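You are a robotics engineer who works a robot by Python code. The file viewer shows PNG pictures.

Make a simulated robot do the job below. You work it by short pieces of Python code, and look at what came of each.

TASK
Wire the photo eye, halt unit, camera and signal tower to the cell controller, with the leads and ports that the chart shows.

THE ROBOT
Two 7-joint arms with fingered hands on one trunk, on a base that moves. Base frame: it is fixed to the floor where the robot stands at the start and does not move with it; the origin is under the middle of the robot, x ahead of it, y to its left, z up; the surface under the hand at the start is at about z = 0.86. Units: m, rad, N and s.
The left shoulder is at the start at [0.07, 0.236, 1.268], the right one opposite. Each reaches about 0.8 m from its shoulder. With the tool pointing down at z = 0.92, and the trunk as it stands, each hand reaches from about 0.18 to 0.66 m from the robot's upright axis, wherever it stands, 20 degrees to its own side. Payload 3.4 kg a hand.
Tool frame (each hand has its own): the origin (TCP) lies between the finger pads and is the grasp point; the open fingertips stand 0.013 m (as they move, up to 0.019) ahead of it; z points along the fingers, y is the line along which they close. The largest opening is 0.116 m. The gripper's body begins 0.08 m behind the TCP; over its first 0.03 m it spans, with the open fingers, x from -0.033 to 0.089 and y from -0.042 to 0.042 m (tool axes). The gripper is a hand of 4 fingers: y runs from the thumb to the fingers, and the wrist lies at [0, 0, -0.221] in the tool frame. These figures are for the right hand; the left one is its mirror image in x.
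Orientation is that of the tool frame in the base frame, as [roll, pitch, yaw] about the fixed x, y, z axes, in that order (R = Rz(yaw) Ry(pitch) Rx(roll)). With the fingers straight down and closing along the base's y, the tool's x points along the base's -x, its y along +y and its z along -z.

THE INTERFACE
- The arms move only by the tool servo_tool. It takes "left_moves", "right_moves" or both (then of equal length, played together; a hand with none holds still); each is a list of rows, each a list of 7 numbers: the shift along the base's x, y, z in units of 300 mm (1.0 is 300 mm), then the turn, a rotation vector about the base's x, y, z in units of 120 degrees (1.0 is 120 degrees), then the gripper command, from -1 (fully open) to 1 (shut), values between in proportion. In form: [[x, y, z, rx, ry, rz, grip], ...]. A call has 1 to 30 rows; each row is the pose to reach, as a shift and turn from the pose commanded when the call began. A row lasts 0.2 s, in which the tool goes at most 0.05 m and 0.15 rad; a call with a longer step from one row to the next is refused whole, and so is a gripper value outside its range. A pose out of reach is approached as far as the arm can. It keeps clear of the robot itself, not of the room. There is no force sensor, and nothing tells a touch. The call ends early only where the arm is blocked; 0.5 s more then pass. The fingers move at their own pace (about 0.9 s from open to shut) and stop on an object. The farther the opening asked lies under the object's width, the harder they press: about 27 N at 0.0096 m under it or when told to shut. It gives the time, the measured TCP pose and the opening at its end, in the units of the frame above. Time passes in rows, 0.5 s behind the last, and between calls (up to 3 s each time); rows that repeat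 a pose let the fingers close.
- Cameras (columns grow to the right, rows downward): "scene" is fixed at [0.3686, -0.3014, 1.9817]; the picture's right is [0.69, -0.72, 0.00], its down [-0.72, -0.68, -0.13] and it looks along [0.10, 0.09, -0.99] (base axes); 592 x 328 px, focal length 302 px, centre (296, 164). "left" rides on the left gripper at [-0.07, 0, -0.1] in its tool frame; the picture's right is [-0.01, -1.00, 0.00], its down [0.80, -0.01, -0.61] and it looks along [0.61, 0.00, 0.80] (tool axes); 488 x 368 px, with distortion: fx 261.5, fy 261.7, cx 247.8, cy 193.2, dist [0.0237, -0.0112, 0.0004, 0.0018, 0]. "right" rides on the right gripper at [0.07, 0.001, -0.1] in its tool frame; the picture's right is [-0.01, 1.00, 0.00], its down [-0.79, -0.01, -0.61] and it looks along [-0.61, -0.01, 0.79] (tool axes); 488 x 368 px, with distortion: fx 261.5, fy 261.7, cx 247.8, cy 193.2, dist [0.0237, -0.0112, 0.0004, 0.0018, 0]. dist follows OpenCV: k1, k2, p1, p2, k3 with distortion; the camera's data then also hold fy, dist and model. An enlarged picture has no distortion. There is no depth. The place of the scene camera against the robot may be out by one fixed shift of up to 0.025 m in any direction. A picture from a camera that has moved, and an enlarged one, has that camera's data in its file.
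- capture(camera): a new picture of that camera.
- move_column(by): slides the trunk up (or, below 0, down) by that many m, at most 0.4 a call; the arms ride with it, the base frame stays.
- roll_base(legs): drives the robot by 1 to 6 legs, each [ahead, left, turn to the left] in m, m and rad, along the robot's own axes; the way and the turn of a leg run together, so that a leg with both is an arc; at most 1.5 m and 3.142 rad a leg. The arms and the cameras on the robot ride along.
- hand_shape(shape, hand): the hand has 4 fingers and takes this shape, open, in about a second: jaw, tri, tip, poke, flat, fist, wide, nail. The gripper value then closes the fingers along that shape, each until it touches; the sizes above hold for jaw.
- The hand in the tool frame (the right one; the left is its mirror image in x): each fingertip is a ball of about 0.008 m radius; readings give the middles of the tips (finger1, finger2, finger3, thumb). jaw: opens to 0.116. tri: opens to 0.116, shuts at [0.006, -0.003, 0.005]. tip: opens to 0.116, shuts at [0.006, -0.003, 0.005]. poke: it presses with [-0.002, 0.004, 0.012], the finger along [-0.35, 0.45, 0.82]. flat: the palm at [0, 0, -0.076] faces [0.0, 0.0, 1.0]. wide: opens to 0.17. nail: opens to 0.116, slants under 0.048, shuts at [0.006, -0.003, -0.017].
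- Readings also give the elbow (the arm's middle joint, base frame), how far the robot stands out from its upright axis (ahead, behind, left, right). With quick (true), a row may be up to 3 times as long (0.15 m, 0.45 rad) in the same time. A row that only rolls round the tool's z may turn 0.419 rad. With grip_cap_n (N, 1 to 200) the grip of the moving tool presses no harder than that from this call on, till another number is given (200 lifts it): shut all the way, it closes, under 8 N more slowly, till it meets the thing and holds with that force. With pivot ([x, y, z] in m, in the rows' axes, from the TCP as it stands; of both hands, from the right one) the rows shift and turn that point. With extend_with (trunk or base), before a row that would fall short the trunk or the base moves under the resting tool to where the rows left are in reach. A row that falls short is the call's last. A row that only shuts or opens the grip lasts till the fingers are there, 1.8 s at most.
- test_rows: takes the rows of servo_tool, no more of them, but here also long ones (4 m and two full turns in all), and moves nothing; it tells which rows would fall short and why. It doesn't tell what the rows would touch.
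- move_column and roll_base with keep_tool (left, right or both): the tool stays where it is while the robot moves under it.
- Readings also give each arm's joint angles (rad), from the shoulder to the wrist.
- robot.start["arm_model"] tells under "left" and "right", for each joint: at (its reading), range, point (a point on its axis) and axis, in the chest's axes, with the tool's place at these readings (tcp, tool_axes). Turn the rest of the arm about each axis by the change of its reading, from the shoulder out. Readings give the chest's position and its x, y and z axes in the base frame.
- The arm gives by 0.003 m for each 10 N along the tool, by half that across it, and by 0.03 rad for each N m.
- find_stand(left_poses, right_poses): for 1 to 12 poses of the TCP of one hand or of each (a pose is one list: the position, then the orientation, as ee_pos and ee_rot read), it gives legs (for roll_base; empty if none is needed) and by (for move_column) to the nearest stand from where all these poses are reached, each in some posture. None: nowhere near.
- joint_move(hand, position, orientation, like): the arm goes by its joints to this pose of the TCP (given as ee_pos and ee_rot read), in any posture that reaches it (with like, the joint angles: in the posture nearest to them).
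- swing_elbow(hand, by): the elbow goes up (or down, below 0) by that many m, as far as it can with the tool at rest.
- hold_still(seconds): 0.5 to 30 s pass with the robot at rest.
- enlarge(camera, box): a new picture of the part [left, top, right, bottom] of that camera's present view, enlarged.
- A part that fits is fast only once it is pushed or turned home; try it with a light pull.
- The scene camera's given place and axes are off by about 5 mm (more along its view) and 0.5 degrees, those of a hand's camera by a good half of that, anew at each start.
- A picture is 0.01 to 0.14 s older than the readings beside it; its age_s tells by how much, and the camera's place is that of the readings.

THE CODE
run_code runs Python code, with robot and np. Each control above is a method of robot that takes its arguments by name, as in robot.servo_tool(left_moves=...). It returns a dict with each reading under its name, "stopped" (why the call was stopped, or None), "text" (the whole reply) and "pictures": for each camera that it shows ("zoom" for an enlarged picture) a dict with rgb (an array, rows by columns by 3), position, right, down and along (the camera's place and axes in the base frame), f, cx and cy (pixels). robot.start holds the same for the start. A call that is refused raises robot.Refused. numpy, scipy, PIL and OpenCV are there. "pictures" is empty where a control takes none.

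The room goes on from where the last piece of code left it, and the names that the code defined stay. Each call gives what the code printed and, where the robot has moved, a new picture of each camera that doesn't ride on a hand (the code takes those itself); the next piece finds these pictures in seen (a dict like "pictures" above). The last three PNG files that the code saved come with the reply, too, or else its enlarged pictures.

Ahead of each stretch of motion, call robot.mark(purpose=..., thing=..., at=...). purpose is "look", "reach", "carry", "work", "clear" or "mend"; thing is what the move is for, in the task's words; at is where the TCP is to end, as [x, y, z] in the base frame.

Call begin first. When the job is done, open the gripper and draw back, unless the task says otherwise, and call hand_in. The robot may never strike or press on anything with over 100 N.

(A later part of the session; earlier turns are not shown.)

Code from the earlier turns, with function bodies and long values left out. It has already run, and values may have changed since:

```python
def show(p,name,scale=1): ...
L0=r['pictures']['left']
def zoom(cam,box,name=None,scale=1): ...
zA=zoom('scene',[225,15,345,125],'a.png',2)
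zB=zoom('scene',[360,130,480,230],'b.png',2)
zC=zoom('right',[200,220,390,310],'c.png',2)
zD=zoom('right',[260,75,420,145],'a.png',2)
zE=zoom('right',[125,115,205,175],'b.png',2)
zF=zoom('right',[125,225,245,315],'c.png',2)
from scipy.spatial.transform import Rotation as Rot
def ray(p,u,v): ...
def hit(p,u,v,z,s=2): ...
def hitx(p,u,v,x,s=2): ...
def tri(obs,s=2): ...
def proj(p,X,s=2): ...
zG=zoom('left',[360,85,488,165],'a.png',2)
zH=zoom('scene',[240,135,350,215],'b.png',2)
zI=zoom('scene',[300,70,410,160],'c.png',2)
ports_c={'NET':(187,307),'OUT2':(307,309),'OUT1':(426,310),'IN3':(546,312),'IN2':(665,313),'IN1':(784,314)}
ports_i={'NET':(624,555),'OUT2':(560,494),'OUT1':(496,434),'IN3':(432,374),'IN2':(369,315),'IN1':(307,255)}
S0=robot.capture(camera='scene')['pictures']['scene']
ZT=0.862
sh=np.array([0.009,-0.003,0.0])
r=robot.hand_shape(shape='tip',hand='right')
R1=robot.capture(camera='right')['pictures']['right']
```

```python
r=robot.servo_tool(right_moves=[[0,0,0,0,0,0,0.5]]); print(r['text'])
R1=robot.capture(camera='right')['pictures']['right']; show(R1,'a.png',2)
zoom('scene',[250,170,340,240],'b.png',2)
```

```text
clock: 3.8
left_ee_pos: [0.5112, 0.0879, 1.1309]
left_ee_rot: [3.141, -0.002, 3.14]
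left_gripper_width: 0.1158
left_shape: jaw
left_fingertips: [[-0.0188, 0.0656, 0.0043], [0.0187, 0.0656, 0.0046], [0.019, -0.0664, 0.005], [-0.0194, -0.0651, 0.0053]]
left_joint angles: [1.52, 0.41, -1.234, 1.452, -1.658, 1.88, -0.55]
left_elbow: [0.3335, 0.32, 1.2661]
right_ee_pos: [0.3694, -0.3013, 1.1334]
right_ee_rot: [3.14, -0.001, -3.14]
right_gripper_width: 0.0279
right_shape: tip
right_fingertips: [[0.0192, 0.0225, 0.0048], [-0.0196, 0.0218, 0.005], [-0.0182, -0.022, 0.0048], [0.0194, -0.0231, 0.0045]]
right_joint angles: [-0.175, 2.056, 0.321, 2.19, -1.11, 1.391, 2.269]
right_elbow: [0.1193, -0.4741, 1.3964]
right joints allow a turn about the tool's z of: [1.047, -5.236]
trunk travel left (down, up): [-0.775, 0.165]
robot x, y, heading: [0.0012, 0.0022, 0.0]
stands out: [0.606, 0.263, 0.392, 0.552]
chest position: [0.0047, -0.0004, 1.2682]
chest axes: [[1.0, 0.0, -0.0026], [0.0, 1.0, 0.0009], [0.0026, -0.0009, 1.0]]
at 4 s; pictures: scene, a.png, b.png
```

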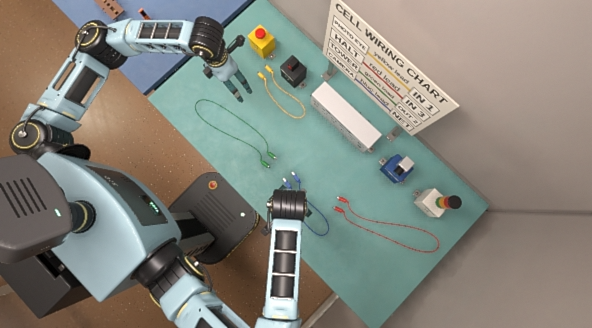

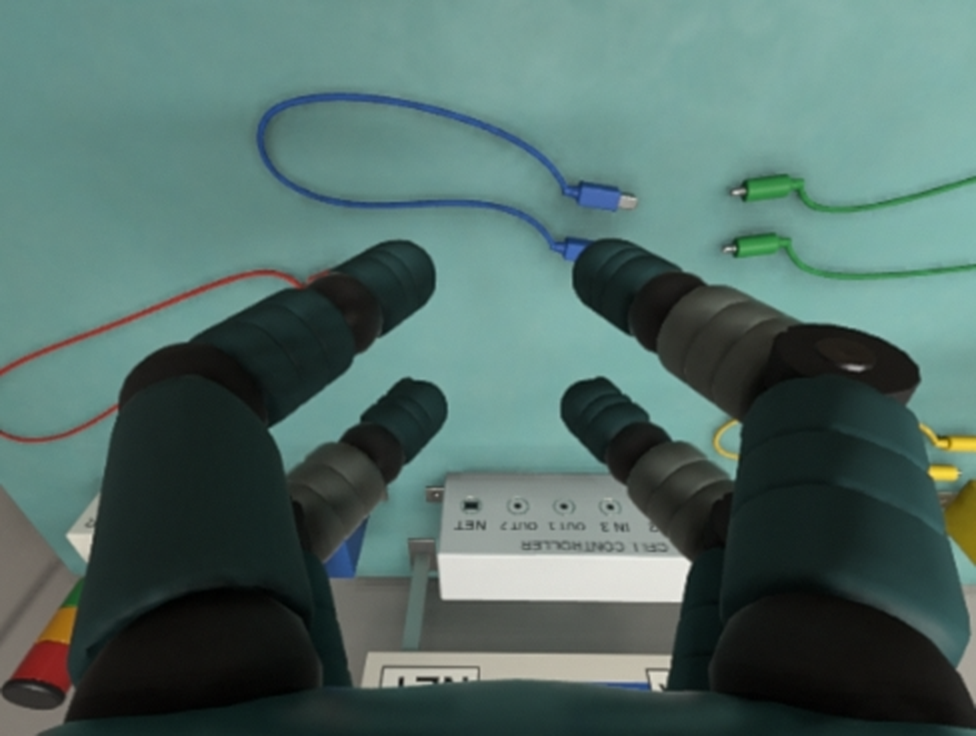

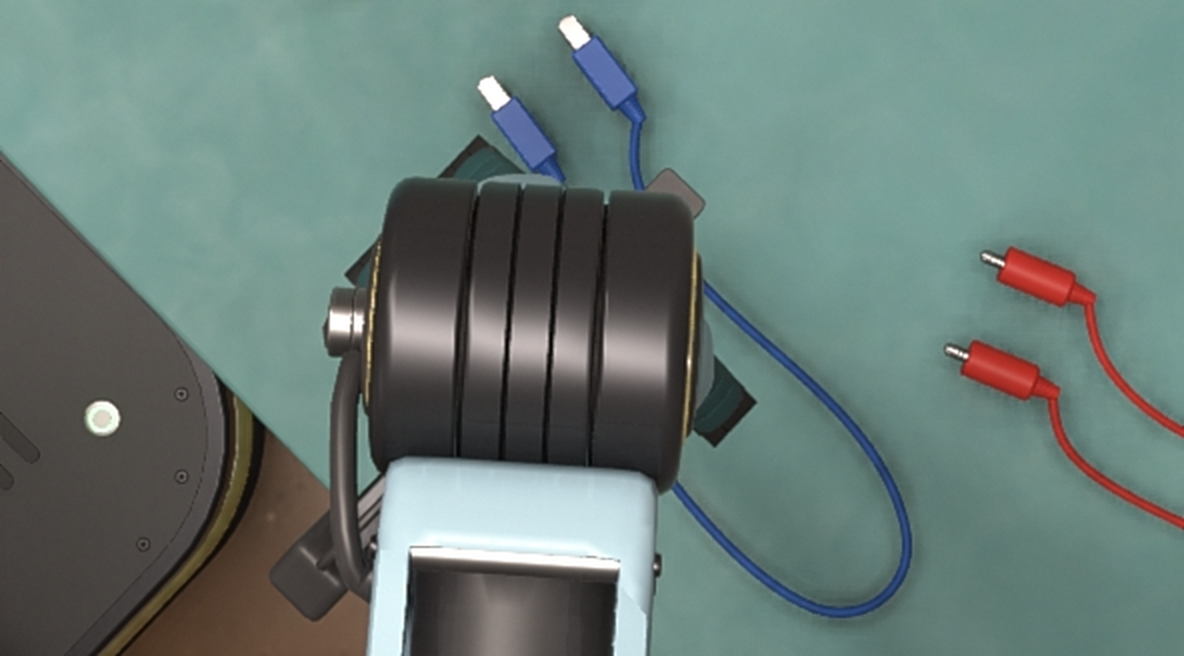

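```python
last=r
def pose(r,h):
    return np.array(r[h+'_ee_pos']),Rot.from_euler('xyz',r[h+'_ee_rot']).as_matrix()
def totool(p,r,h):
    P,R=pose(r,h); q=dict(p)
    q['position']=R.T@(p['position']-P)
    for k in('right','down','along'): q[k]=R.T@p[k]
    return q
T1=totool(R1,last,'right'); print({k:v for k,v in T1.items() if k!='rgb'})
for n,u,v in [('tipc',608,275),('tip in',573,275),('tip end',600,238),('j3',665,310),('j2',840,385),('j2 out',920,380),('j2in',745,420),('prox in',720,600),('prox out',968,640),('base',830,660)]:
    print(n,hitx(T1,u,v,0.019))
for n,u,v in [('tipc',588,407),('tip in',560,407),('j3',635,452),('j2in',690,555),('proxin',672,680)]:
    print(n,hitx(T1,u,v,-0.019))
for t in last['right_fingertips']: print(proj(T1,t))
zJ=zoom('right',[440,195,488,290],'a.png',2)
zK=zoom('scene',[245,50,315,100],'b.png',2)
zL=zoom('right',[0,230,80,368],'c.png',2)
```

```text
{'position': array([ 0.0681,  0.002 , -0.0998]), 'right': array([-0.0117,  1.    ,  0.0002]), 'down': array([-0.7958, -0.0092, -0.6055]), 'along': array([-0.6055, -0.0071,  0.7959]), 'f': 261.5, 'cx': 247.8, 'cy': 193.2, 'fy': 261.7, 'dist': array([ 0.0237, -0.0112,  0.0004,  0.0018,  0.    ]), 'model': 'radial', 'age_s': 0.104}
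tipc [0.019  0.0253 0.0036]
tip in [0.019  0.0179 0.0038]
tip end [0.019  0.0269 0.0242]
j3 [ 0.019   0.0335 -0.0119]
j2 [ 0.019   0.0537 -0.0357]
j2 out [ 0.019   0.0663 -0.0346]
j2in [ 0.019   0.0365 -0.0436]
prox in [ 0.019   0.0238 -0.0708]
prox out [ 0.019   0.0452 -0.0748]
base [ 0.019   0.0316 -0.0766]
tipc [-0.019   0.025   0.0054]
tip in [-0.019   0.0177  0.0055]
j3 [-0.019   0.0336 -0.0112]
j2in [-0.019   0.0381 -0.0391]
proxin [-0.019   0.0286 -0.0618]
[593.9075 271.7833]
[575.7721 409.9567]
[407.2047 407.7779]
[381.9574 273.9467]
at 4 s; pictures: a.png, b.png, c.png
```

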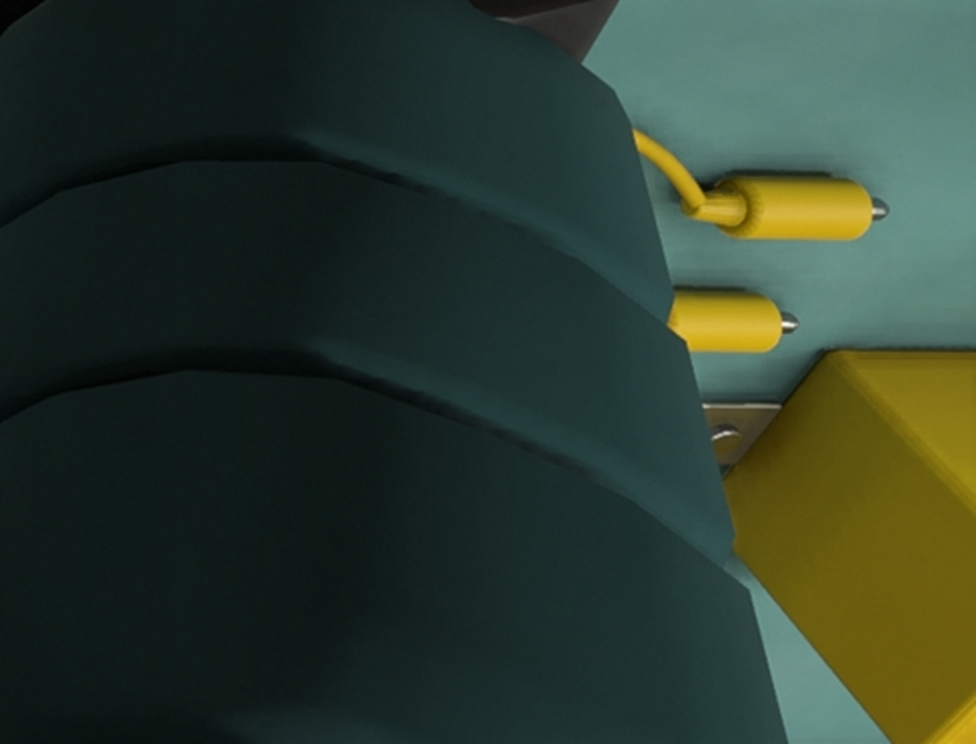

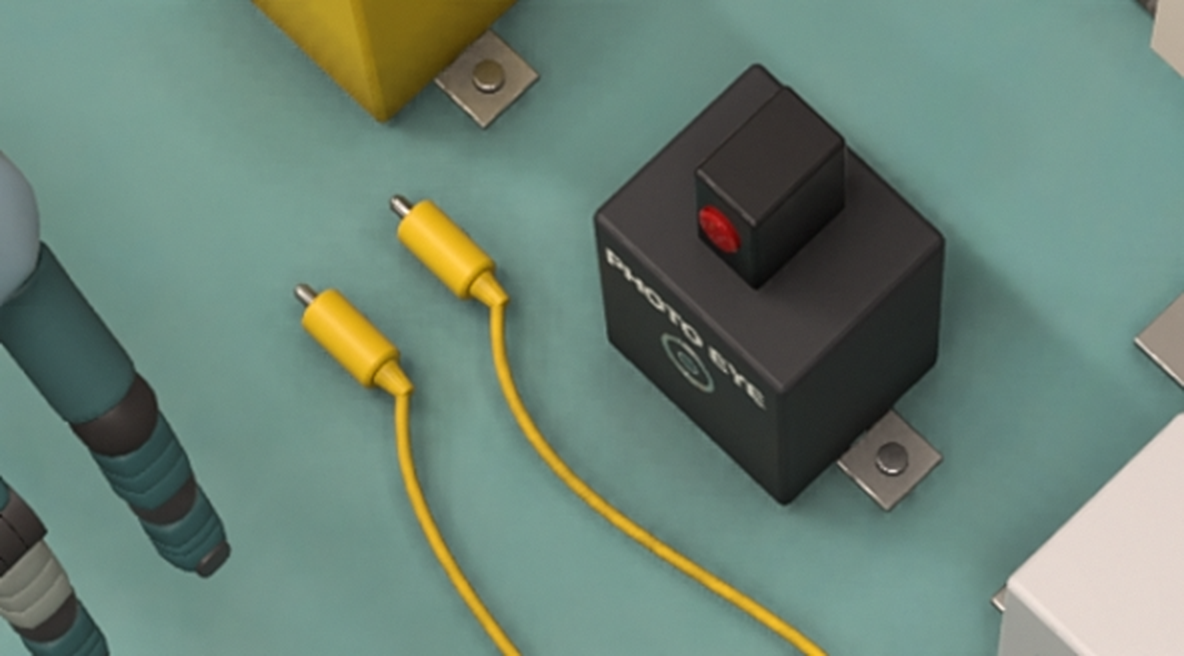

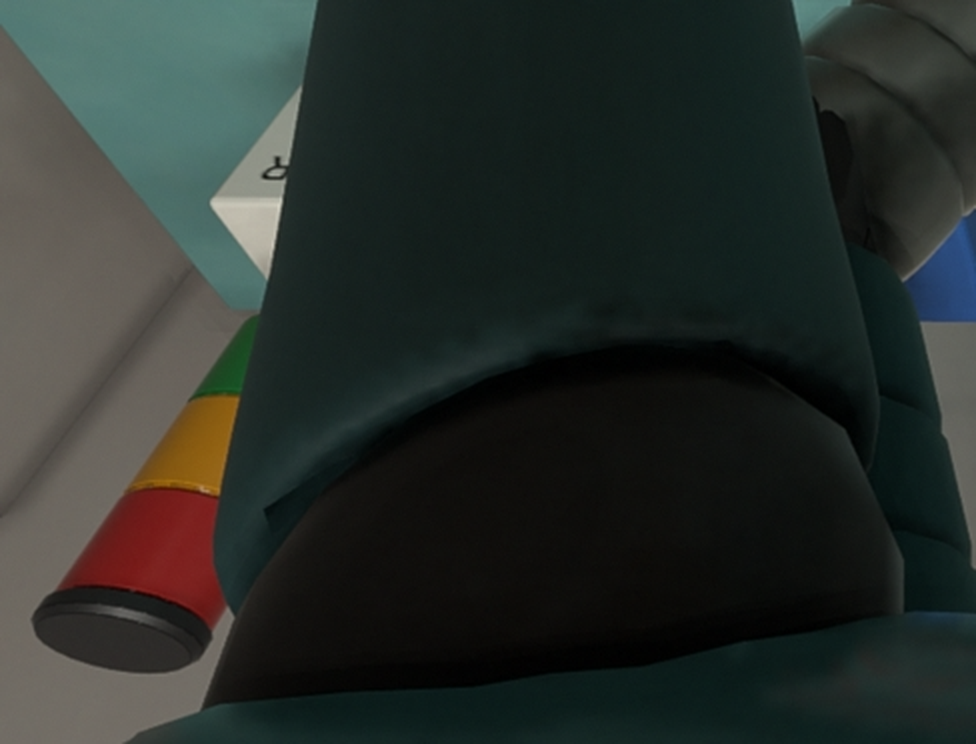

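```python
print(R1['position'])
print('Yfar',tri([(zJ,798,324),(zK,392,198)]),'Ynear',tri([(zJ,889,210),(zK,297,287)]),'halt corner',tri([(zJ,830,350),(zK,384,122)]))
zM=zoom('scene',[130,150,300,290],'a.png',2)
zN=zoom('left',[100,190,400,368],'b.png',2)
zO=zoom('scene',[60,0,260,130],'c.png',2)
print('wall skirting',hit(S0,1010,890,0,3),hit(S0,920,984,0,3),hit(S0,1010,890,0.08,3))
print('table right front',hit(S0,1135,984,ZT,3),hit(S0,1465,622,ZT,3),hit(S0,443,293,ZT,3),hit(S0,785,0,ZT,3))
for z in (0.2,0.3): print('base',hit(S0,650,520,z,3),hit(S0,775,660,z,3),hit(S0,610,520,z,3),hit(S0,640,790,z,3))
```

```text
[ 0.3014 -0.2996  1.2333]
Yfar (array([0.677 , 0.1508, 0.8769]), [0.006433259481503726, 0.00643325948150361]) Ynear (array([0.6383, 0.1518, 0.8771]), [0.006433319062016182, 0.0064333190620160866]) halt corner (array([0.6941, 0.1723, 0.8701]), [0.006174981019871714, 0.006174981019871563])
wall skirting [ 0.1342 -0.876   0.    ] [-0.1287 -0.8669  0.    ] [ 0.1436 -0.8528  0.08  ]
table right front [ 0.2598 -0.8013  0.862 ] [ 0.8495 -0.817   0.862 ] [0.2707 0.395  0.862 ] [0.866  0.3649 0.862 ]
base [0.179  0.1671 0.2   ] [ 0.1558 -0.2025  0.2   ] [0.1245 0.2242 0.2   ] [-0.1939 -0.1878  0.2   ]
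base [0.1897 0.1408 0.3   ] [ 0.1677 -0.208   0.3   ] [0.1382 0.1947 0.3   ] [-0.1624 -0.1942  0.3   ]
at 4 s; pictures: a.png, b.png, c.png
```

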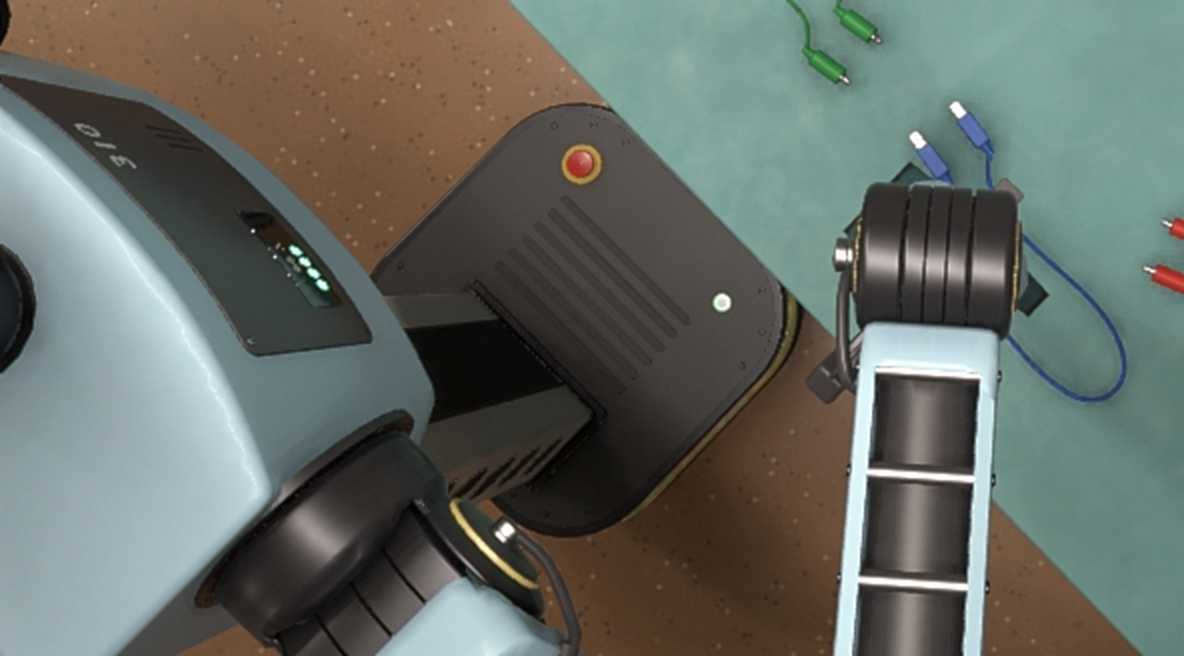

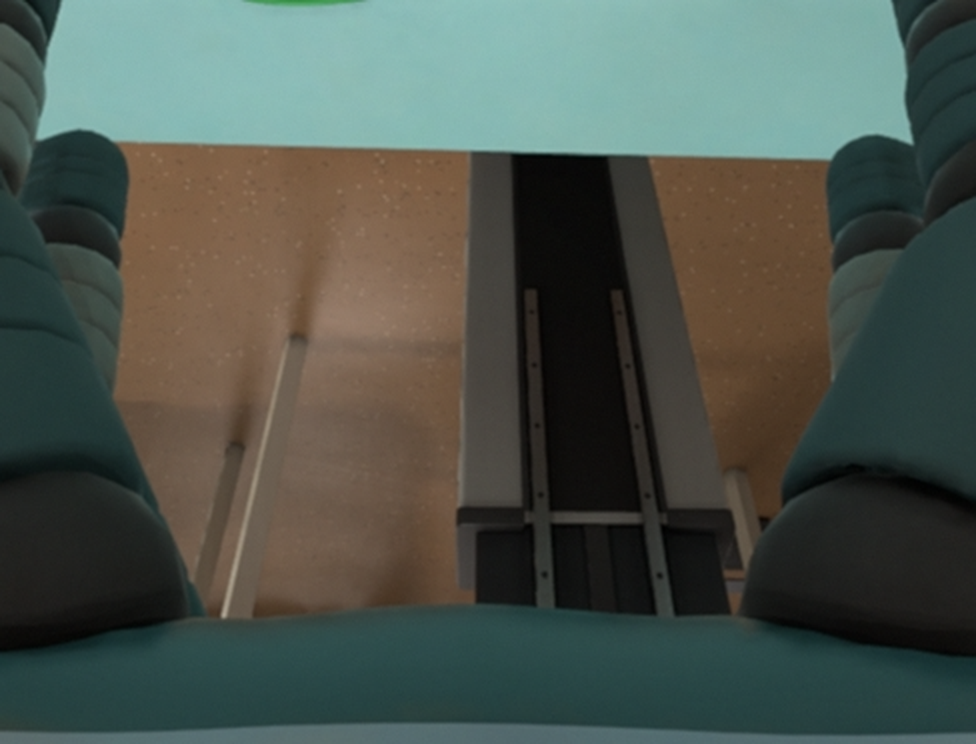

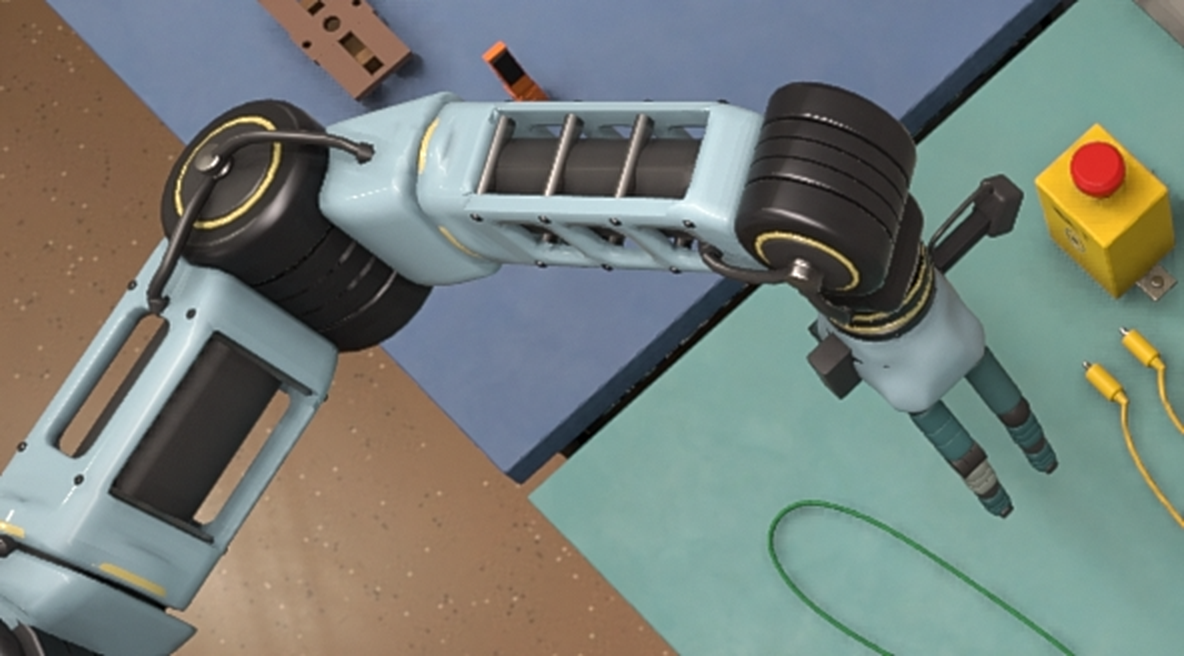

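```python
from scipy.optimize import least_squares
AM=robot.start['arm_model']
def fk(h,q):
    m=AM[h]; P=np.array(m['tcp']); R=np.array(m['tool_axes']).T
    pts=[np.array(p) for p in m['point']]
    for i in range(6,-1,-1):
        a=np.array(m['axis'][i]); a=a/np.linalg.norm(a)
        Ri=Rot.from_rotvec(a*(q[i]-m['at'][i])).as_matrix(); c=np.array(m['point'][i])
        P=c+Ri@(P-c); R=Ri@R
        for j in range(i+1,7): pts[j]=c+Ri@(pts[j]-c)
    return P,R,pts
def chest(r): return np.array(r['chest position']),np.array(r['chest axes']).T
C,CR=chest(last)
for h in('left','right'):
    P,R,pts=fk(h,last[h+'_joint angles']); print(C+CR@P,last[h+'_ee_pos'],C+CR@pts[3],last[h+'_elbow'])
for e in (0.035,0.3,0.5,0.7,0.9,1.1,1.3):
    q=np.array(AM['right']['at']); q[3]=e; P,R,pts=fk('right',q); print(e,np.linalg.norm(pts[5]-pts[1]))
def Rcam(h,yaw,tilt=0.0):
    # hand upright, camera behind; yaw = heading of the plug; tilt>0 leans the wrist back
    R0=np.array([[-1,0,0],[0,1,0],[0,0,-1.]]) if h=='right' else np.array([[1,0,0],[0,-1,0],[0,0,-1.]])
    return Rot.from_euler('z',yaw).as_matrix()@Rot.from_euler('y',-tilt).as_matrix()@R0
def eul(R): return list(Rot.from_matrix(R).as_euler('xyz'))
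def P6(p,R): return [float(x) for x in list(p)+eul(R)]
tests={'Ynear':([0.645,0.11,0.868],np.pi/2),'Yfar':([0.684,0.11,0.868],np.pi/2),'eye':([0.66,0.04,0.916],0),'IN1':([0.647,-0.107,0.916],0),'halt':([0.664,0.21,0.916],0),'IN3':([0.645,-0.193,0.916],0),'tower':([0.64,-0.64,0.916],0)}
for k,(p,y) in tests.items():
    r=robot.find_stand(right_poses=[P6(p,Rcam('right',y))]); print(k,r['text'] if r else None)
r=robot.find_stand(right_poses=[P6(p,Rcam('right',y)) for k,(p,y) in tests.items() if k!='tower']); print(r['text'])
print(hit(zO,565,458,0.83),hit(zO,565,458,0.75),hit(zO,530,495,ZT))
```

```text
[0.5089 0.089  1.1327] [0.5112, 0.0879, 1.1309] [0.3332 0.321  1.2645] [0.3335, 0.32, 1.2661]
[ 0.369  -0.2989  1.1344] [0.3694, -0.3013, 1.1334] [ 0.1218 -0.4732  1.397 ] [0.1193, -0.4741, 1.3964]
0.035 0.5779577239265528
0.3 0.579142029312105
0.5 0.5733256022659394
0.7 0.5617966321189494
0.9 0.5446713211553867
1.1 0.5221224416710364
1.3 0.4943778322108877
Ynear legs: [[0.15, 0.075, 0.0], [0.0, 0.0, 0.262]]
by: -0.1
Yfar legs: [[0.15, 0.075, 0.0], [0.0, 0.0, 0.524]]
by: 0.0
eye legs: [[0.15, 0.075, 0.0], [0.0, 0.0, 0.262]]
by: 0.0
IN1 legs: [[0.15, 0.0, 0.0]]
by: 0.0
halt legs: [[0.15, 0.075, 0.0], [0.0, 0.0, 0.524]]
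by: -0.1
IN3 legs: [[0.15, 0.0, 0.0]]
by: 0.0
tower legs: [[0.225, -0.15, 0.0]]
by: 0.0
legs: [[0.15, 0.075, 0.0], [0.0, 0.0, 0.524]]
by: 0.0
[0.3064 0.4159 0.83  ] [0.3021 0.4658 0.75  ] [0.2697 0.3936 0.862 ]
at 4 s; pictures: scene
```

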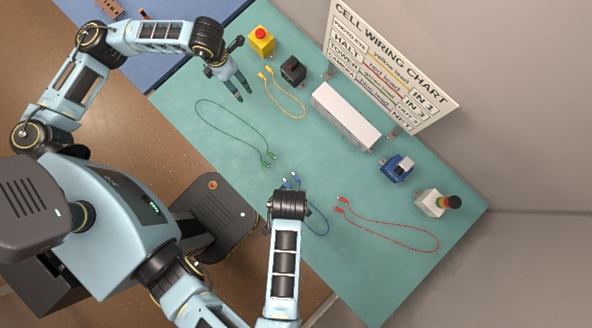

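```python
def ikpath(h,q,base,targets,cz=1.268):
    bx,by,th=base; Rb=Rot.from_euler('z',th).as_matrix(); Cb=np.array([bx,by,0])+Rb@np.array([0.0047,0,cz])
    lo,hi=np.array(AM[h]['range']).T; q=np.array(q,float)
    for name,p,R in targets:
        P0,R0,_=fk(h,q); p1=Rb.T@(np.array(p)-Cb); R1=Rb.T@R
        rv=Rot.from_matrix(R1@R0.T).as_rotvec()
        for s in np.linspace(0,1,7)[1:]:
            pt=P0+s*(p1-P0); Rt=Rot.from_rotvec(rv*s).as_matrix()@R0; q0=q.copy()
            def f(x):
                P,Rr,_=fk(h,x); return np.r_[(P-pt)*100,Rot.from_matrix(Rr@Rt.T).as_rotvec()*30,(x-q0)*0.3]
            sol=least_squares(f,np.clip(q,lo+0.051,hi-0.051),bounds=(lo+0.05,hi-0.05)); q=sol.x
        P,Rr,pts=fk(h,q); print(name,np.round(q,2),'err',np.round(np.linalg.norm(P-p1),4),np.round(Rot.from_matrix(Rr@R1.T).magnitude(),3),'elbow',np.round(Cb+Rb@pts[3],2))
    return q
d=np.deg2rad
T=[('Yn',[0.643,0.108,0.875],Rcam('right',d(88))),('IN1',[0.647,-0.107,0.92],Rcam('right',0)),('Yf',[0.684,0.108,0.875],Rcam('right',d(92))),('eye',[0.66,0.04,0.92],Rcam('right',0)),
('Rf',[0.52,-0.435,0.875],Rcam('right',d(111))),('IN3',[0.645,-0.193,0.92],Rcam('right',0)),('Rn',[0.48,-0.45,0.875],Rcam('right',d(111))),('halt',[0.664,0.21,0.92],Rcam('right',0)),
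('G2',[0.447,-0.09,0.875],Rcam('right',d(-83))),('OUT2',[0.643,-0.279,0.92],Rcam('right',0)),('G1',[0.406,-0.09,0.875],Rcam('right',d(-83)))]
for base in [(0,0.066,d(45)),(0,0.06,d(40))]:
    print(base); ikpath('right',last['right_joint angles'],base,T)
```

```text
(0, 0.066, np.float64(0.7853981633974483))
Yn [-1.1   2.52  0.04  1.45 -0.57  0.58  0.75] err 0.0133 0.02 elbow [ 0.48 -0.01  1.34]
IN1 [-0.76  2.35 -0.57  1.55 -0.11  0.56  1.51] err 0.0 0.0 elbow [ 0.46 -0.09  1.38]
Yf [-1.1   2.52  0.01  1.36 -0.47  0.61  0.57] err 0.0316 0.05 elbow [ 0.48 -0.01  1.34]
eye [-0.96  2.52 -0.2   1.45 -0.29  0.63  1.96] err 0.0 0.0 elbow [ 0.47 -0.03  1.37]
Rf [ 0.68  1.89 -2.13  1.12 -0.22  0.71 -1.15] err 0.0001 0.0 elbow [ 0.37 -0.27  1.31]
IN3 [-0.52  2.13 -0.75  1.46 -0.34  0.63  1.47] err 0.0 0.0 elbow [ 0.45 -0.16  1.37]
Rn [ 0.84  1.99 -2.27  1.2  -0.29  0.68 -1.19] err 0.0001 0.0 elbow [ 0.34 -0.29  1.32]
halt [-1.1   2.52  0.32  1.34 -0.79  0.79  2.52] err 0.0361 0.067 elbow [ 0.48 -0.01  1.35]
G2 [-0.6   2.32 -0.71  2.3   0.65 -0.15  2.14] err 0.0 0.0 elbow [ 0.45 -0.12  1.4 ]
OUT2 [-0.55  2.05 -0.93  1.26 -0.06  0.72  1.11] err 0.0 0.0 elbow [ 0.44 -0.18  1.35]
G1 [-0.42  2.19 -0.85  2.42  0.62 -0.33  2.05] err 0.0 0.0 elbow [ 0.44 -0.16  1.39]
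(0, 0.06, np.float64(0.6981317007977318))
Yn [-1.1   2.52  0.19  1.47 -0.78  0.62  0.9 ] err 0.0331 0.052 elbow [ 0.47 -0.06  1.35]
IN1 [-0.82  2.35 -0.35  1.51 -0.37  0.61  1.74] err 0.0 0.0 elbow [ 0.45 -0.13  1.38]
Yf [-1.1   2.52  0.17  1.39 -0.69  0.64  0.71] err 0.0505 0.081 elbow [ 0.47 -0.06  1.35]
eye [-1.06  2.52  0.04  1.36 -0.51  0.72  2.12] err 0.0 0.0 elbow [ 0.47 -0.06  1.35]
Rf [ 0.41  1.87 -1.77  1.2  -0.35  0.68 -1.02] err 0.0001 0.0 elbow [ 0.36 -0.3   1.32]
IN3 [-0.71  2.21 -0.53  1.44 -0.33  0.64  1.52] err 0.0 0.0 elbow [ 0.44 -0.17  1.37]
Rn [ 0.52  1.94 -1.94  1.29 -0.3   0.62 -1.13] err 0.0 0.0 elbow [ 0.34 -0.31  1.33]
halt [-1.1   2.52  0.44  1.4  -0.93  0.79  2.6 ] err 0.0619 0.114 elbow [ 0.47 -0.05  1.35]
G2 [-0.79  2.52 -0.5   2.27  0.2  -0.09  2.74] err 0.0002 0.001 elbow [ 0.45 -0.1   1.4 ]
OUT2 [-0.49  2.   -0.69  1.27 -0.49  0.76  1.41] err 0.0 0.0 elbow [ 0.42 -0.23  1.34]
G1 [-0.75  2.43 -0.52  2.4   0.34 -0.25  2.54] err 0.0 0.0 elbow [ 0.44 -0.12  1.4 ]
at 4 s; pictures: none, as the robot has not moved
```

```python
def iksols(h,base,p,R,n=25,cz=1.268,seed=0):
    bx,by,th=base; Rb=Rot.from_euler('z',th).as_matrix(); Cb=np.array([bx,by,0])+Rb@np.array([0.0047,0,cz])
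    lo,hi=np.array(AM[h]['range']).T; p1=Rb.T@(np.array(p)-Cb); R1=Rb.T@R; rng=np.random.default_rng(seed); out=[]
    for i in range(n):
        q0=rng.uniform(lo+0.1,hi-0.1)
        def f(x):
            P,Rr,_=fk(h,x); return np.r_[(P-p1)*100,Rot.from_matrix(Rr@R1.T).as_rotvec()*30]
        sol=least_squares(f,q0,bounds=(lo+0.03,hi-0.03),max_nfev=60)
        if sol.cost<1e-3: out.append((sol.x,Cb+Rb@fk(h,sol.x)[2][3]))
    return out
for q,e in iksols('right',(0,0.066,d(45)),[0.62,0.09,1.0],Rcam('right',d(88)),n=20): print(np.round(q,2),np.round(e,2))
```

```text
[ 2.06  1.27 -2.3   1.67 -1.45  1.3   1.15] [ 0.47 -0.16  1.3 ]
[-0.84  1.97  0.5   1.67 -1.33  1.18  1.13] [ 0.47 -0.15  1.33]
[ 0.76  1.25 -0.75  1.67 -1.79  1.63  1.14] [ 0.46 -0.17  1.21]
[ 2.19 -0.07  2.47  1.67  0.81  0.84 -0.17] [0.38 0.12 1.41]
[-0.66  2.37  0.01  1.67 -0.84  0.85  0.93] [ 0.45 -0.08  1.41]
[-0.79  2.01  0.42  1.67 -1.28  1.14  1.12] [ 0.46 -0.14  1.34]
[ 1.08 -0.36  1.14  1.67  2.02  1.84 -0.33] [0.33 0.17 1.15]
[ 0.63  1.19 -0.56  1.68  1.28 -1.7  -2.02] [ 0.45 -0.16  1.19]
[ 2.2   1.23 -2.48  1.67 -1.39  1.24  1.14] [ 0.47 -0.16  1.31]
[ 1.09 -0.37  1.15  1.67  2.01  1.83 -0.33] [0.33 0.17 1.16]
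at 4 s; pictures: none, as the robot has not moved
```

```python
qn=[1.5,1.1,-1.5,1.67,-1.6,1.5,1.14]
for base in [(0,0.066,d(45)),(0,0.10,d(45))]:
    print(base); ikpath('right',qn,base,T)
print('stand2')
T2=[('B',[0.455,-0.255,0.875],Rcam('right',d(81))),('NET',[0.643,-0.322,0.92],Rcam('right',0)),('B',[0.412,-0.25,0.875],Rcam('right',d(81))),('cam',[0.64,-0.47,0.92],Rcam('right',0)),('tower',[0.64,-0.64,0.92],Rcam('right',0))]
q=ikpath('right',qn,(0,-0.28,d(45)),T2)
```

```text
(0, 0.066, np.float64(0.7853981633974483))
Yn [ 1.22  1.12 -1.63  1.35 -1.64  1.17  1.08] err 0.0 0.0 elbow [ 0.48 -0.12  1.22]
IN1 [ 1.2   1.69 -1.64  1.55 -1.51  1.13  2.2 ] err 0.0 0.0 elbow [ 0.41 -0.25  1.27]
Yf [ 1.23  1.01 -1.62  1.1  -1.58  1.19  0.84] err 0.0 0.0 elbow [ 0.48 -0.09  1.21]
eye [ 1.27  1.33 -1.61  1.45 -1.6   1.24  2.49] err 0.0 0.0 elbow [ 0.46 -0.17  1.24]
Rf [ 1.56  2.18 -2.21  1.12 -1.25  1.   -0.74] err 0.0001 0.0 elbow [ 0.29 -0.32  1.25]
IN3 [ 1.32  1.82 -1.8   1.46 -1.45  1.11  1.96] err 0.0 0.0 elbow [ 0.38 -0.27  1.27]
Rn [ 1.59  2.32 -2.17  1.2  -1.35  1.02 -0.77] err 0.0 0.0 elbow [ 0.25 -0.32  1.25]
halt [ 1.47  0.77 -1.86  1.01 -1.43  1.23  2.59] err 0.0 0.0 elbow [ 0.49 -0.02  1.24]
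G2 [-0.7   2.41 -0.68  2.3  -0.1  -0.12  2.95] err 0.0 0.0 elbow [ 0.45 -0.09  1.4 ]
OUT2 [-0.05  1.92 -1.08  1.26 -0.6   0.79  1.41] err 0.0 0.0 elbow [ 0.42 -0.23  1.34]
G1 [-0.64  2.33 -0.73  2.42  0.15 -0.26  2.63] err 0.0 0.0 elbow [ 0.45 -0.11  1.4 ]
(0, 0.1, np.float64(0.7853981633974483))
Yn [ 1.21  1.21 -1.65  1.42 -1.63  1.14  1.04] err 0.0 0.0 elbow [ 0.47 -0.11  1.22]
IN1 [ 1.19  1.74 -1.66  1.52 -1.48  1.11  2.11] err 0.0 0.0 elbow [ 0.4  -0.22  1.27]
Yf [ 1.22  1.11 -1.64  1.17 -1.56  1.16  0.81] err 0.0 0.0 elbow [ 0.48 -0.08  1.22]
eye [ 1.27  1.42 -1.62  1.48 -1.59  1.22  2.43] err 0.0 0.0 elbow [ 0.45 -0.16  1.25]
Rf [ 1.7   2.14 -2.28  0.89 -1.23  1.07 -0.89] err 0.0001 0.0 elbow [ 0.3  -0.28  1.23]
IN3 [ 1.37  1.85 -1.85  1.39 -1.42  1.12  1.85] err 0.0 0.0 elbow [ 0.37 -0.24  1.27]
Rn [ 1.7   2.28 -2.2   0.98 -1.33  1.09 -0.92] err 0.0 0.0 elbow [ 0.26 -0.28  1.23]
halt [ 1.51  0.89 -1.92  1.14 -1.43  1.2   2.59] err 0.0 0.0 elbow [ 0.49 -0.02  1.25]
G2 [-0.61  2.34 -0.83  2.27 -0.23 -0.09  2.95] err 0.0 0.0 elbow [ 0.45 -0.08  1.4 ]
OUT2 [ 0.11  1.87 -1.22  1.14 -0.61  0.85  1.32] err 0.0 0.0 elbow [ 0.41 -0.2   1.32]
G1 [-0.52  2.27 -0.92  2.39  0.05 -0.22  2.58] err 0.0 0.0 elbow [ 0.44 -0.11  1.4 ]
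stand2
B [ 1.16  1.37 -1.75  2.15 -1.98  1.15  1.82] err 0.0 0.0 elbow [ 0.45 -0.53  1.23]
NET [ 1.26  1.41 -1.62  1.56 -1.62  1.22  2.51] err 0.0 0.0 elbow [ 0.45 -0.54  1.25]
B [ 1.14  1.34 -1.78  2.26 -2.07  1.18  1.98] err 0.0 0.0 elbow [ 0.46 -0.52  1.23]
cam [ 1.25  1.74 -1.7   1.58 -1.51  1.13  2.18] err 0.0 0.0 elbow [ 0.4  -0.6   1.27]
tower [ 1.28  1.88 -1.86  1.23 -1.27  1.08  1.62] err 0.0 0.0 elbow [ 0.37 -0.63  1.28]
at 4 s; pictures: none, as the robot has not moved
```

```python
from scipy.spatial.transform import Slerp
from scipy.interpolate import PchipInterpolator
def mkrows(P0,R0,way,grip,vmax=0.045,wmax=0.135,nmin=1,ease=True,g0=None):
    """way: list of (pos,R); smooth path through them, eased; rows relative to (P0,R0)"""
    Ps=np.array([P0]+[np.array(w[0],float) for w in way]); Rs=Rot.from_matrix([R0]+[w[1] for w in way])
    seg=[max(np.linalg.norm(Ps[i+1]-Ps[i])/vmax,(Rs[i+1]*Rs[i].inv()).magnitude()/wmax,1e-3) for i in range(len(way))]
    t=np.r_[0,np.cumsum(seg)]; fp=PchipInterpolator(t,Ps) if len(way)>1 else (lambda s:Ps[0]+(Ps[1]-Ps[0])*s/t[-1]); fr=Slerp(t,Rs)
    n=max(nmin,int(np.ceil(t[-1]+(1.0 if ease and t[-1]>1.5 else 0))))
    while True:
        w=np.ones(n)
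        if ease and n>=3: w[0]=0.55; w[-1]=0.45
        s=np.clip(np.cumsum(w)/w.sum()*t[-1],0,t[-1])
        P=np.array([P0]+[fp(x) for x in s]); R=[Rot.from_matrix(R0)]+[fr(x) for x in s]
        if max(np.linalg.norm(np.diff(P,axis=0),axis=1))<=max(vmax,min(0.049,vmax*1.1)) and max((R[i+1]*R[i].inv()).magnitude() for i in range(n))<=max(0.147,wmax): break
        n+=1
    rows=[]; prev=np.zeros(3)
    for i in range(1,n+1):
        rv=(R[i]*R[0].inv()).as_rotvec(); a=np.linalg.norm(rv)
        if a>1e-6:
            alt=rv/a*(a-2*np.pi)
            if np.linalg.norm(alt-prev)<np.linalg.norm(rv-prev): rv=alt
        prev=rv
        rows.append([float(x) for x in np.r_[(P[i]-P0)/0.3,rv/(2*np.pi/3),grip]])
    return rows
def brief(r,h='right'):
    print('t',r['clock'],'stopped',r['stopped'],'pos',r[h+'_ee_pos'],'rot',r[h+'_ee_rot'],'w',r[h+'_gripper_width'],'q',r[h+'_joint angles'],'elbow',r[h+'_elbow'])
P,R=pose(last,'left')
rowsL=mkrows(P,R,[([0.37,0.30,1.12],Rot.from_euler('z',d(45)).as_matrix()@R),([0.20,0.42,1.10],Rot.from_euler('z',d(90)).as_matrix()@R)],-1)
print(len(rowsL)); print(robot.test_rows(left_moves=rowsL)['text'])
```

```text
13
left hand would fall short: row 13 (row 13: joint 4 at its end (1 is at the shoulder); short by 0.008 m and 0.035 rad; the last pose is in reach with the trunk moved by -0.05 m; with extend_with the robot looks for a place from which the rows are in reach)
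left fingertips at the last pose, as now bent (base frame): [[0.132, 0.439, 1.096], [0.132, 0.401, 1.096], [0.264, 0.401, 1.096], [0.264, 0.439, 1.096]]
at 4 s; pictures: scene
```

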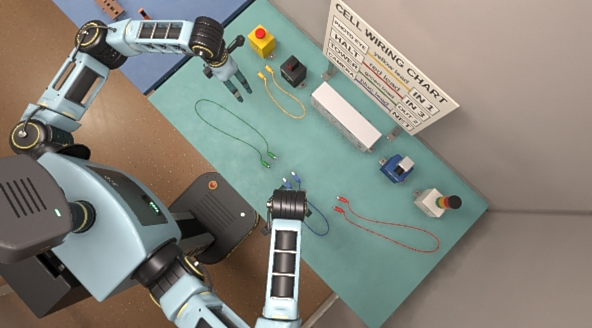

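```python
rowsL=mkrows(P,R,[([0.37,0.32,1.12],Rot.from_euler('z',d(45)).as_matrix()@R),([0.195,0.48,1.09],Rot.from_euler('z',d(90)).as_matrix()@R)],-1)
t=robot.test_rows(left_moves=rowsL)['text']; print(t)
if 'fall short' not in t:
    robot.mark(purpose='clear',thing='left hand, out of the way of the leads',at=[0.195,0.48,1.09])
    last=robot.servo_tool(left_moves=rowsL); brief(last,'left')
    L1=robot.capture(camera='left')['pictures']['left']; show(L1,'a.png',2); print(L1['position'])
```

```text
every row is in reach
left fingertips at the last pose, as now bent (base frame): [[0.127, 0.499, 1.086], [0.127, 0.461, 1.086], [0.259, 0.461, 1.086], [0.259, 0.499, 1.086]]
t 7.4 stopped None pos [0.1937, 0.4785, 1.0884] rot [-3.141, 0.003, -1.573] w 0.1158 q [1.491, 2.396, -1.382, 2.367, -1.436, 1.621, -0.023] elbow [-0.1074, 0.4416, 1.2902]
[0.1916 0.5467 1.1866]
at 7 s; pictures: scene, a.png
```

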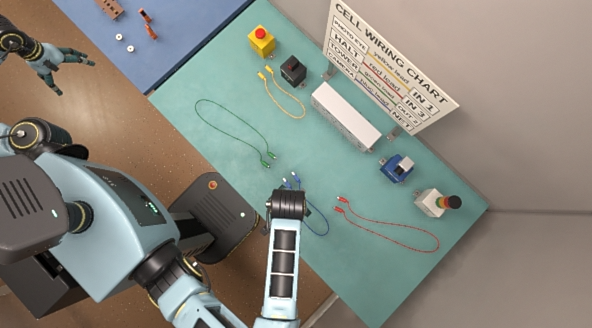

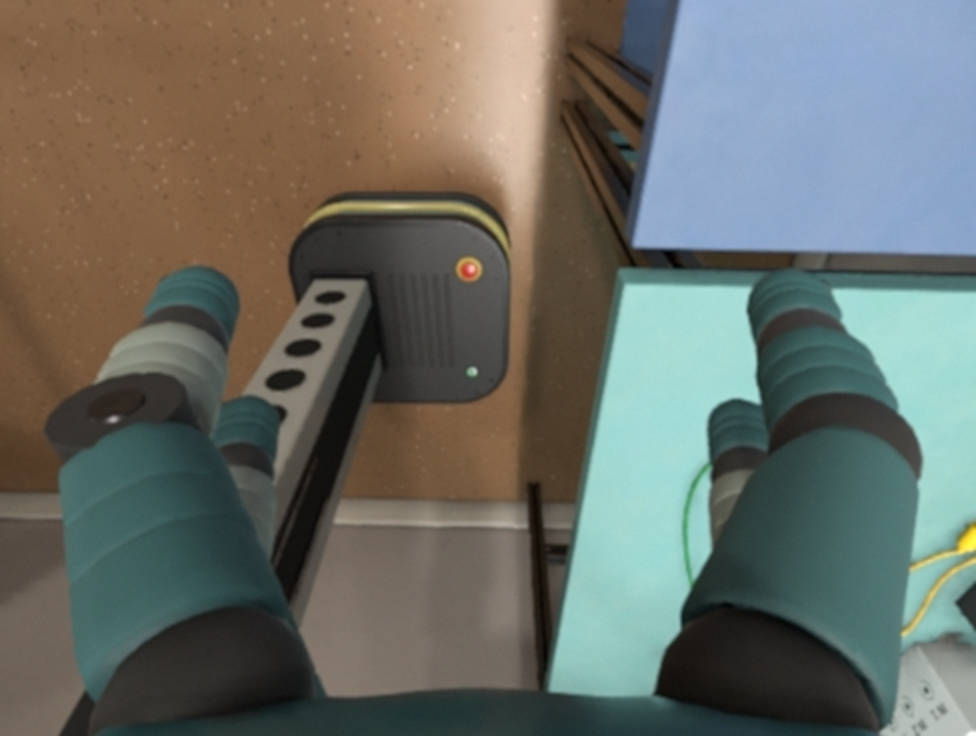

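```python
print('legs',hit(L1,563,103,0),hit(L1,575,103,0),hit(L1,568,55,0),hit(L1,533,485,0),'wall',hit(L1,450,500,0))
print('free to',hit(L1,592,400,0.0),hit(L1,592,400,0.3))
print('estop',tri([(L1,468,269),(zM,581,162)]),tri([(L1,472,371),(zM,722,302)]))
for u,v in [(509,300),(400,402),(400,218),(292,260),(495,390),(497,235)]: print(hit(L1,u,v,0.25),hit(L1,u,v,0.2))
S1=seen['scene']
print('blue table',tri([(L1,636,243),(zO,505,470)]),'green corner',tri([(L1,624,283),(zO,530,495)]))
T=[('Yn',[0.643,0.108,0.875],Rcam('right',d(88))),('IN1',[0.647,-0.107,0.92],Rcam('right',0)),('Yf',[0.684,0.108,0.875],Rcam('right',d(92))),('eye',[0.66,0.04,0.92],Rcam('right',0)),
('Rf',[0.52,-0.435,0.875],Rcam('right',d(111))),('IN3',[0.645,-0.193,0.92],Rcam('right',0)),('Rn',[0.48,-0.45,0.875],Rcam('right',d(111))),('halt',[0.664,0.21,0.92],Rcam('right',0))]+T2[:4]
for base in [(0.13,0.07,d(20)),(0.13,0.08,d(25))]:
    print(base); ikpath('right',qn,base,T)
```

```text
legs [0.3289 0.3632 0.    ] [0.353  0.3632 0.    ] [0.3312 0.4442 0.    ] [ 0.3265 -0.7604  0.    ] wall [ 0.0479 -0.837   0.    ]
free to [ 0.4793 -0.3992  0.    ] [ 0.4065 -0.16    0.3   ]
estop (array([0.134 , 0.1227, 0.2605]), [0.009281521994573985, 0.009281521994573955]) (array([ 0.1347, -0.1192,  0.2549]), [0.011224312978099546, 0.011224312978099485])
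[0.2229 0.0539 0.25  ] [0.2245 0.0276 0.2   ]
[-0.0215 -0.2089  0.25  ] [-0.0329 -0.2492  0.2   ]
[0.0223 0.2169 0.25  ] [0.0133 0.1993 0.2   ]
[-0.1904  0.135   0.25  ] [-0.2108  0.113   0.2   ]
[ 0.1965 -0.1726  0.25  ] [ 0.1968 -0.211   0.2   ]
[0.1976 0.1868 0.25  ] [0.1979 0.1676 0.2   ]
blue table (array([0.2756, 0.419 , 0.8703]), [0.005274471259879381, 0.005274471259879302]) green corner (array([0.2741, 0.3912, 0.8684]), [0.004073106034845943, 0.004073106034845914])
(0.13, 0.07, np.float64(0.3490658503988659))
Yn [ 1.25  0.57 -1.67  1.47 -1.82  1.28  1.33] err 0.0 0.0 elbow [ 0.54 -0.16  1.19]
IN1 [ 1.23  1.27 -1.58  1.86 -1.77  1.28  2.54] err 0.0 0.0 elbow [ 0.46 -0.33  1.23]
Yf [ 1.26  0.5  -1.65  1.26 -1.77  1.28  1.12] err 0.0 0.0 elbow [ 0.54 -0.14  1.19]
eye [ 1.25  0.81 -1.55  1.64 -1.8   1.38  2.77] err 0.0 0.0 elbow [ 0.53 -0.23  1.2 ]
Rf [ 1.16  1.98 -1.9   1.68 -1.45  0.85 -0.39] err 0.0 0.0 elbow [ 0.29 -0.4   1.29]
IN3 [ 1.27  1.48 -1.66  1.85 -1.7   1.21  2.31] err 0.0 0.0 elbow [ 0.42 -0.36  1.25]
Rn [ 1.21  2.1  -1.98  1.73 -1.47  0.83 -0.47] err 0.0 0.0 elbow [ 0.26 -0.4   1.3 ]
halt [ 1.34  0.2  -1.63  1.05 -1.72  1.37  2.8 ] err 0.0001 0.0 elbow [ 0.54 -0.06  1.21]
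B [ 1.08  2.01 -1.93  2.34 -2.05  0.86  0.97] err 0.0 0.0 elbow [ 0.28 -0.4   1.3 ]
NET [ 1.31  1.67 -1.73  1.65 -1.58  1.16  1.9 ] err 0.0 0.0 elbow [ 0.37 -0.38  1.26]
B [ 1.01  2.1  -2.    2.45 -2.2   0.8   1.05] err 0.0 0.0 elbow [ 0.26 -0.4   1.32]
cam [ 1.27  1.66 -1.76  1.15 -1.33  1.14  1.36] err 0.0 0.0 elbow [ 0.37 -0.38  1.26]
(0.13, 0.08, np.float64(0.4363323129985824))
Yn [ 1.24  0.75 -1.67  1.61 -1.83  1.26  1.38] err 0.0 0.0 elbow [ 0.55 -0.17  1.2 ]
IN1 [ 1.22  1.45 -1.6   1.94 -1.75  1.23  2.52] err 0.0 0.0 elbow [ 0.46 -0.32  1.25]
Yf [ 1.26  0.69 -1.66  1.42 -1.77  1.25  1.17] err 0.0 0.0 elbow [ 0.56 -0.15  1.2 ]
eye [ 1.25  1.   -1.56  1.76 -1.79  1.35  2.79] err 0.0 0.0 elbow [ 0.53 -0.23  1.21]
Rf [ 1.22  2.1  -2.01  1.64 -1.4   0.84 -0.5 ] err 0.0 0.0 elbow [ 0.3  -0.38  1.3 ]
IN3 [ 1.27  1.65 -1.7   1.9  -1.69  1.17  2.27] err 0.0 0.0 elbow [ 0.41 -0.35  1.26]
Rn [ 1.3   2.22 -2.07  1.67 -1.44  0.85 -0.57] err 0.0 0.0 elbow [ 0.26 -0.37  1.29]
halt [ 1.39  0.4  -1.71  1.26 -1.66  1.32  2.89] err 0.0 0.0 elbow [ 0.56 -0.07  1.22]
B [ 1.06  2.16 -2.    2.34 -2.03  0.77  0.9 ] err 0.0 0.0 elbow [ 0.29 -0.37  1.32]
NET [ 1.29  1.82 -1.76  1.67 -1.54  1.11  1.84] err 0.0 0.0 elbow [ 0.37 -0.37  1.27]
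B [ 1.    2.24 -2.08  2.43 -2.18  0.7   0.97] err 0.0 0.0 elbow [ 0.27 -0.37  1.34]
cam [ 1.27  1.77 -1.84  1.11 -1.25  1.11  1.27] err 0.0 0.0 elbow [ 0.38 -0.36  1.27]
at 7 s; pictures: none, as the robot has not moved
```

```python
pt=[0.457,-0.177,1.07]; Rt=Rcam('right',d(68))
qq=ikpath('right',qn,(0,0,0),[('x',pt,Rt)])
robot.mark(purpose='reach',thing='yellow lead',at=[0.643,0.105,0.875])
last=robot.joint_move(hand='right',position=pt,orientation=eul(Rt),like=[float(x) for x in qq]); brief(last)
R2=robot.capture(camera='right')['pictures']['right']; show(R2,'a.png',2); r2=last
zP=zoom('right',[170,60,330,200],'b.png',2)
```

```text
x [ 1.56  0.84 -1.5   1.86 -1.55  1.64  1.41] err 0.0 0.0 elbow [ 0.27 -0.42  1.27]
t 11.1 stopped None pos [0.4573, -0.1775, 1.0694] rot [3.138, -0.001, -1.951] w 0.0279 q [1.56, 0.841, -1.484, 1.862, -1.553, 1.649, 1.403] elbow [0.274, -0.4203, 1.2691]
at 11 s; pictures: scene, a.png, b.png
```

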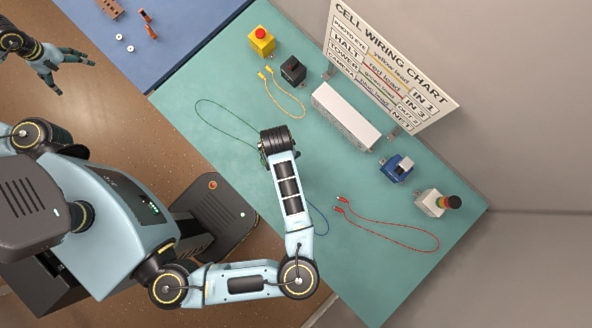

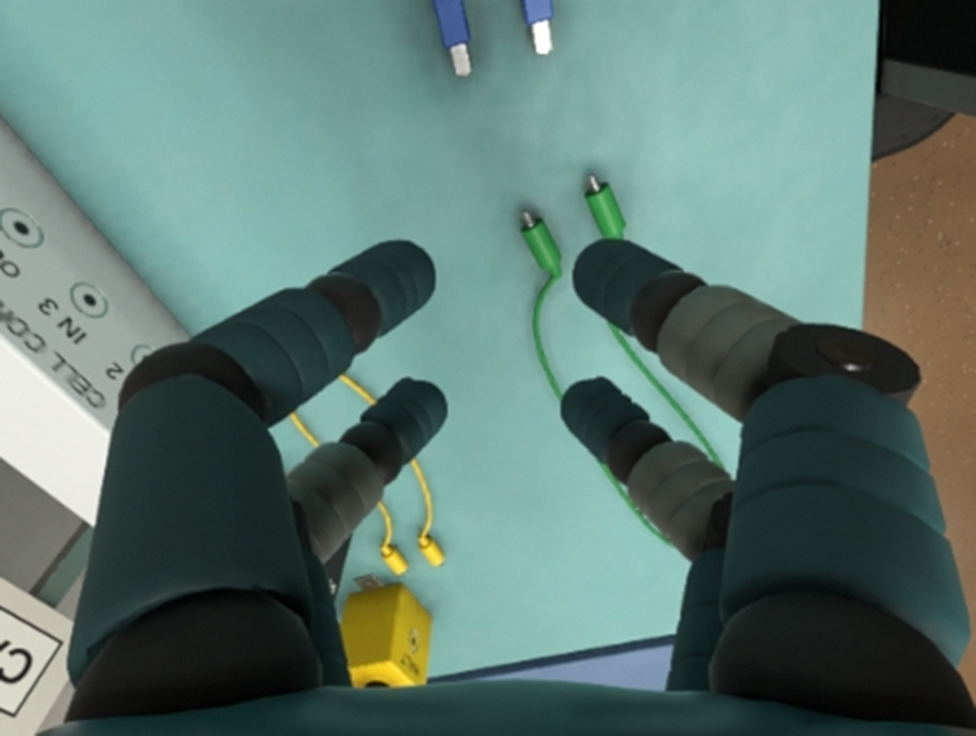

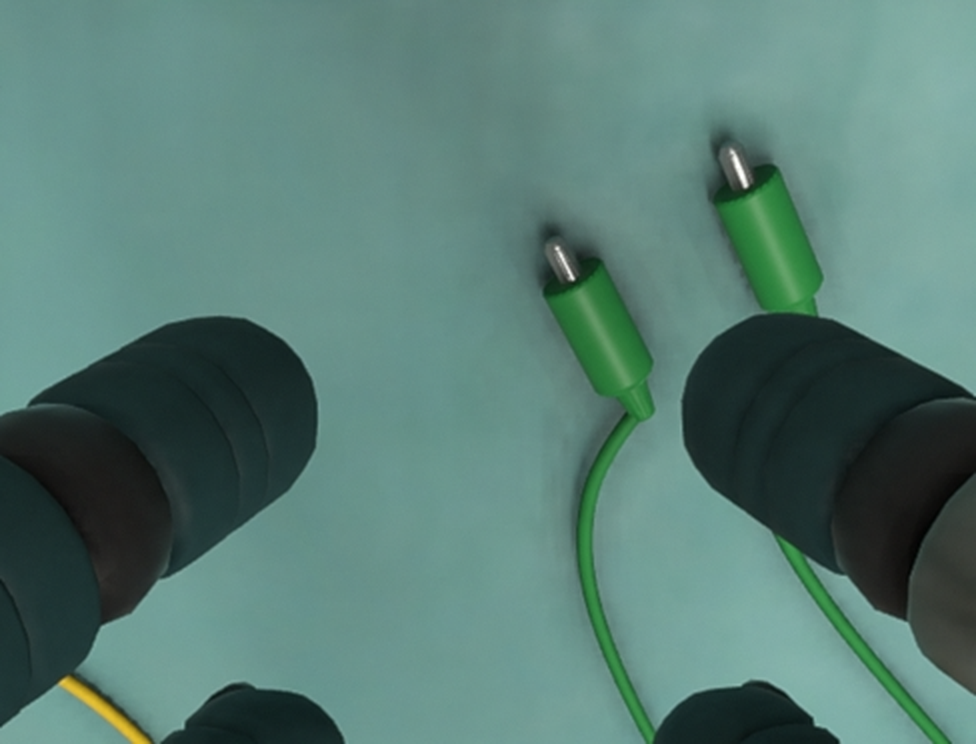

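```python
zQ=zoom('right',[210,0,290,60],'a.png',2)
zR=zoom('right',[0,95,90,190],'b.png',2)
zS=zoom('right',[165,255,245,345],'c.png',2)
LOG=[(r2,R2)]
```

```text
at 11 s; pictures: a.png, b.png, c.png
```

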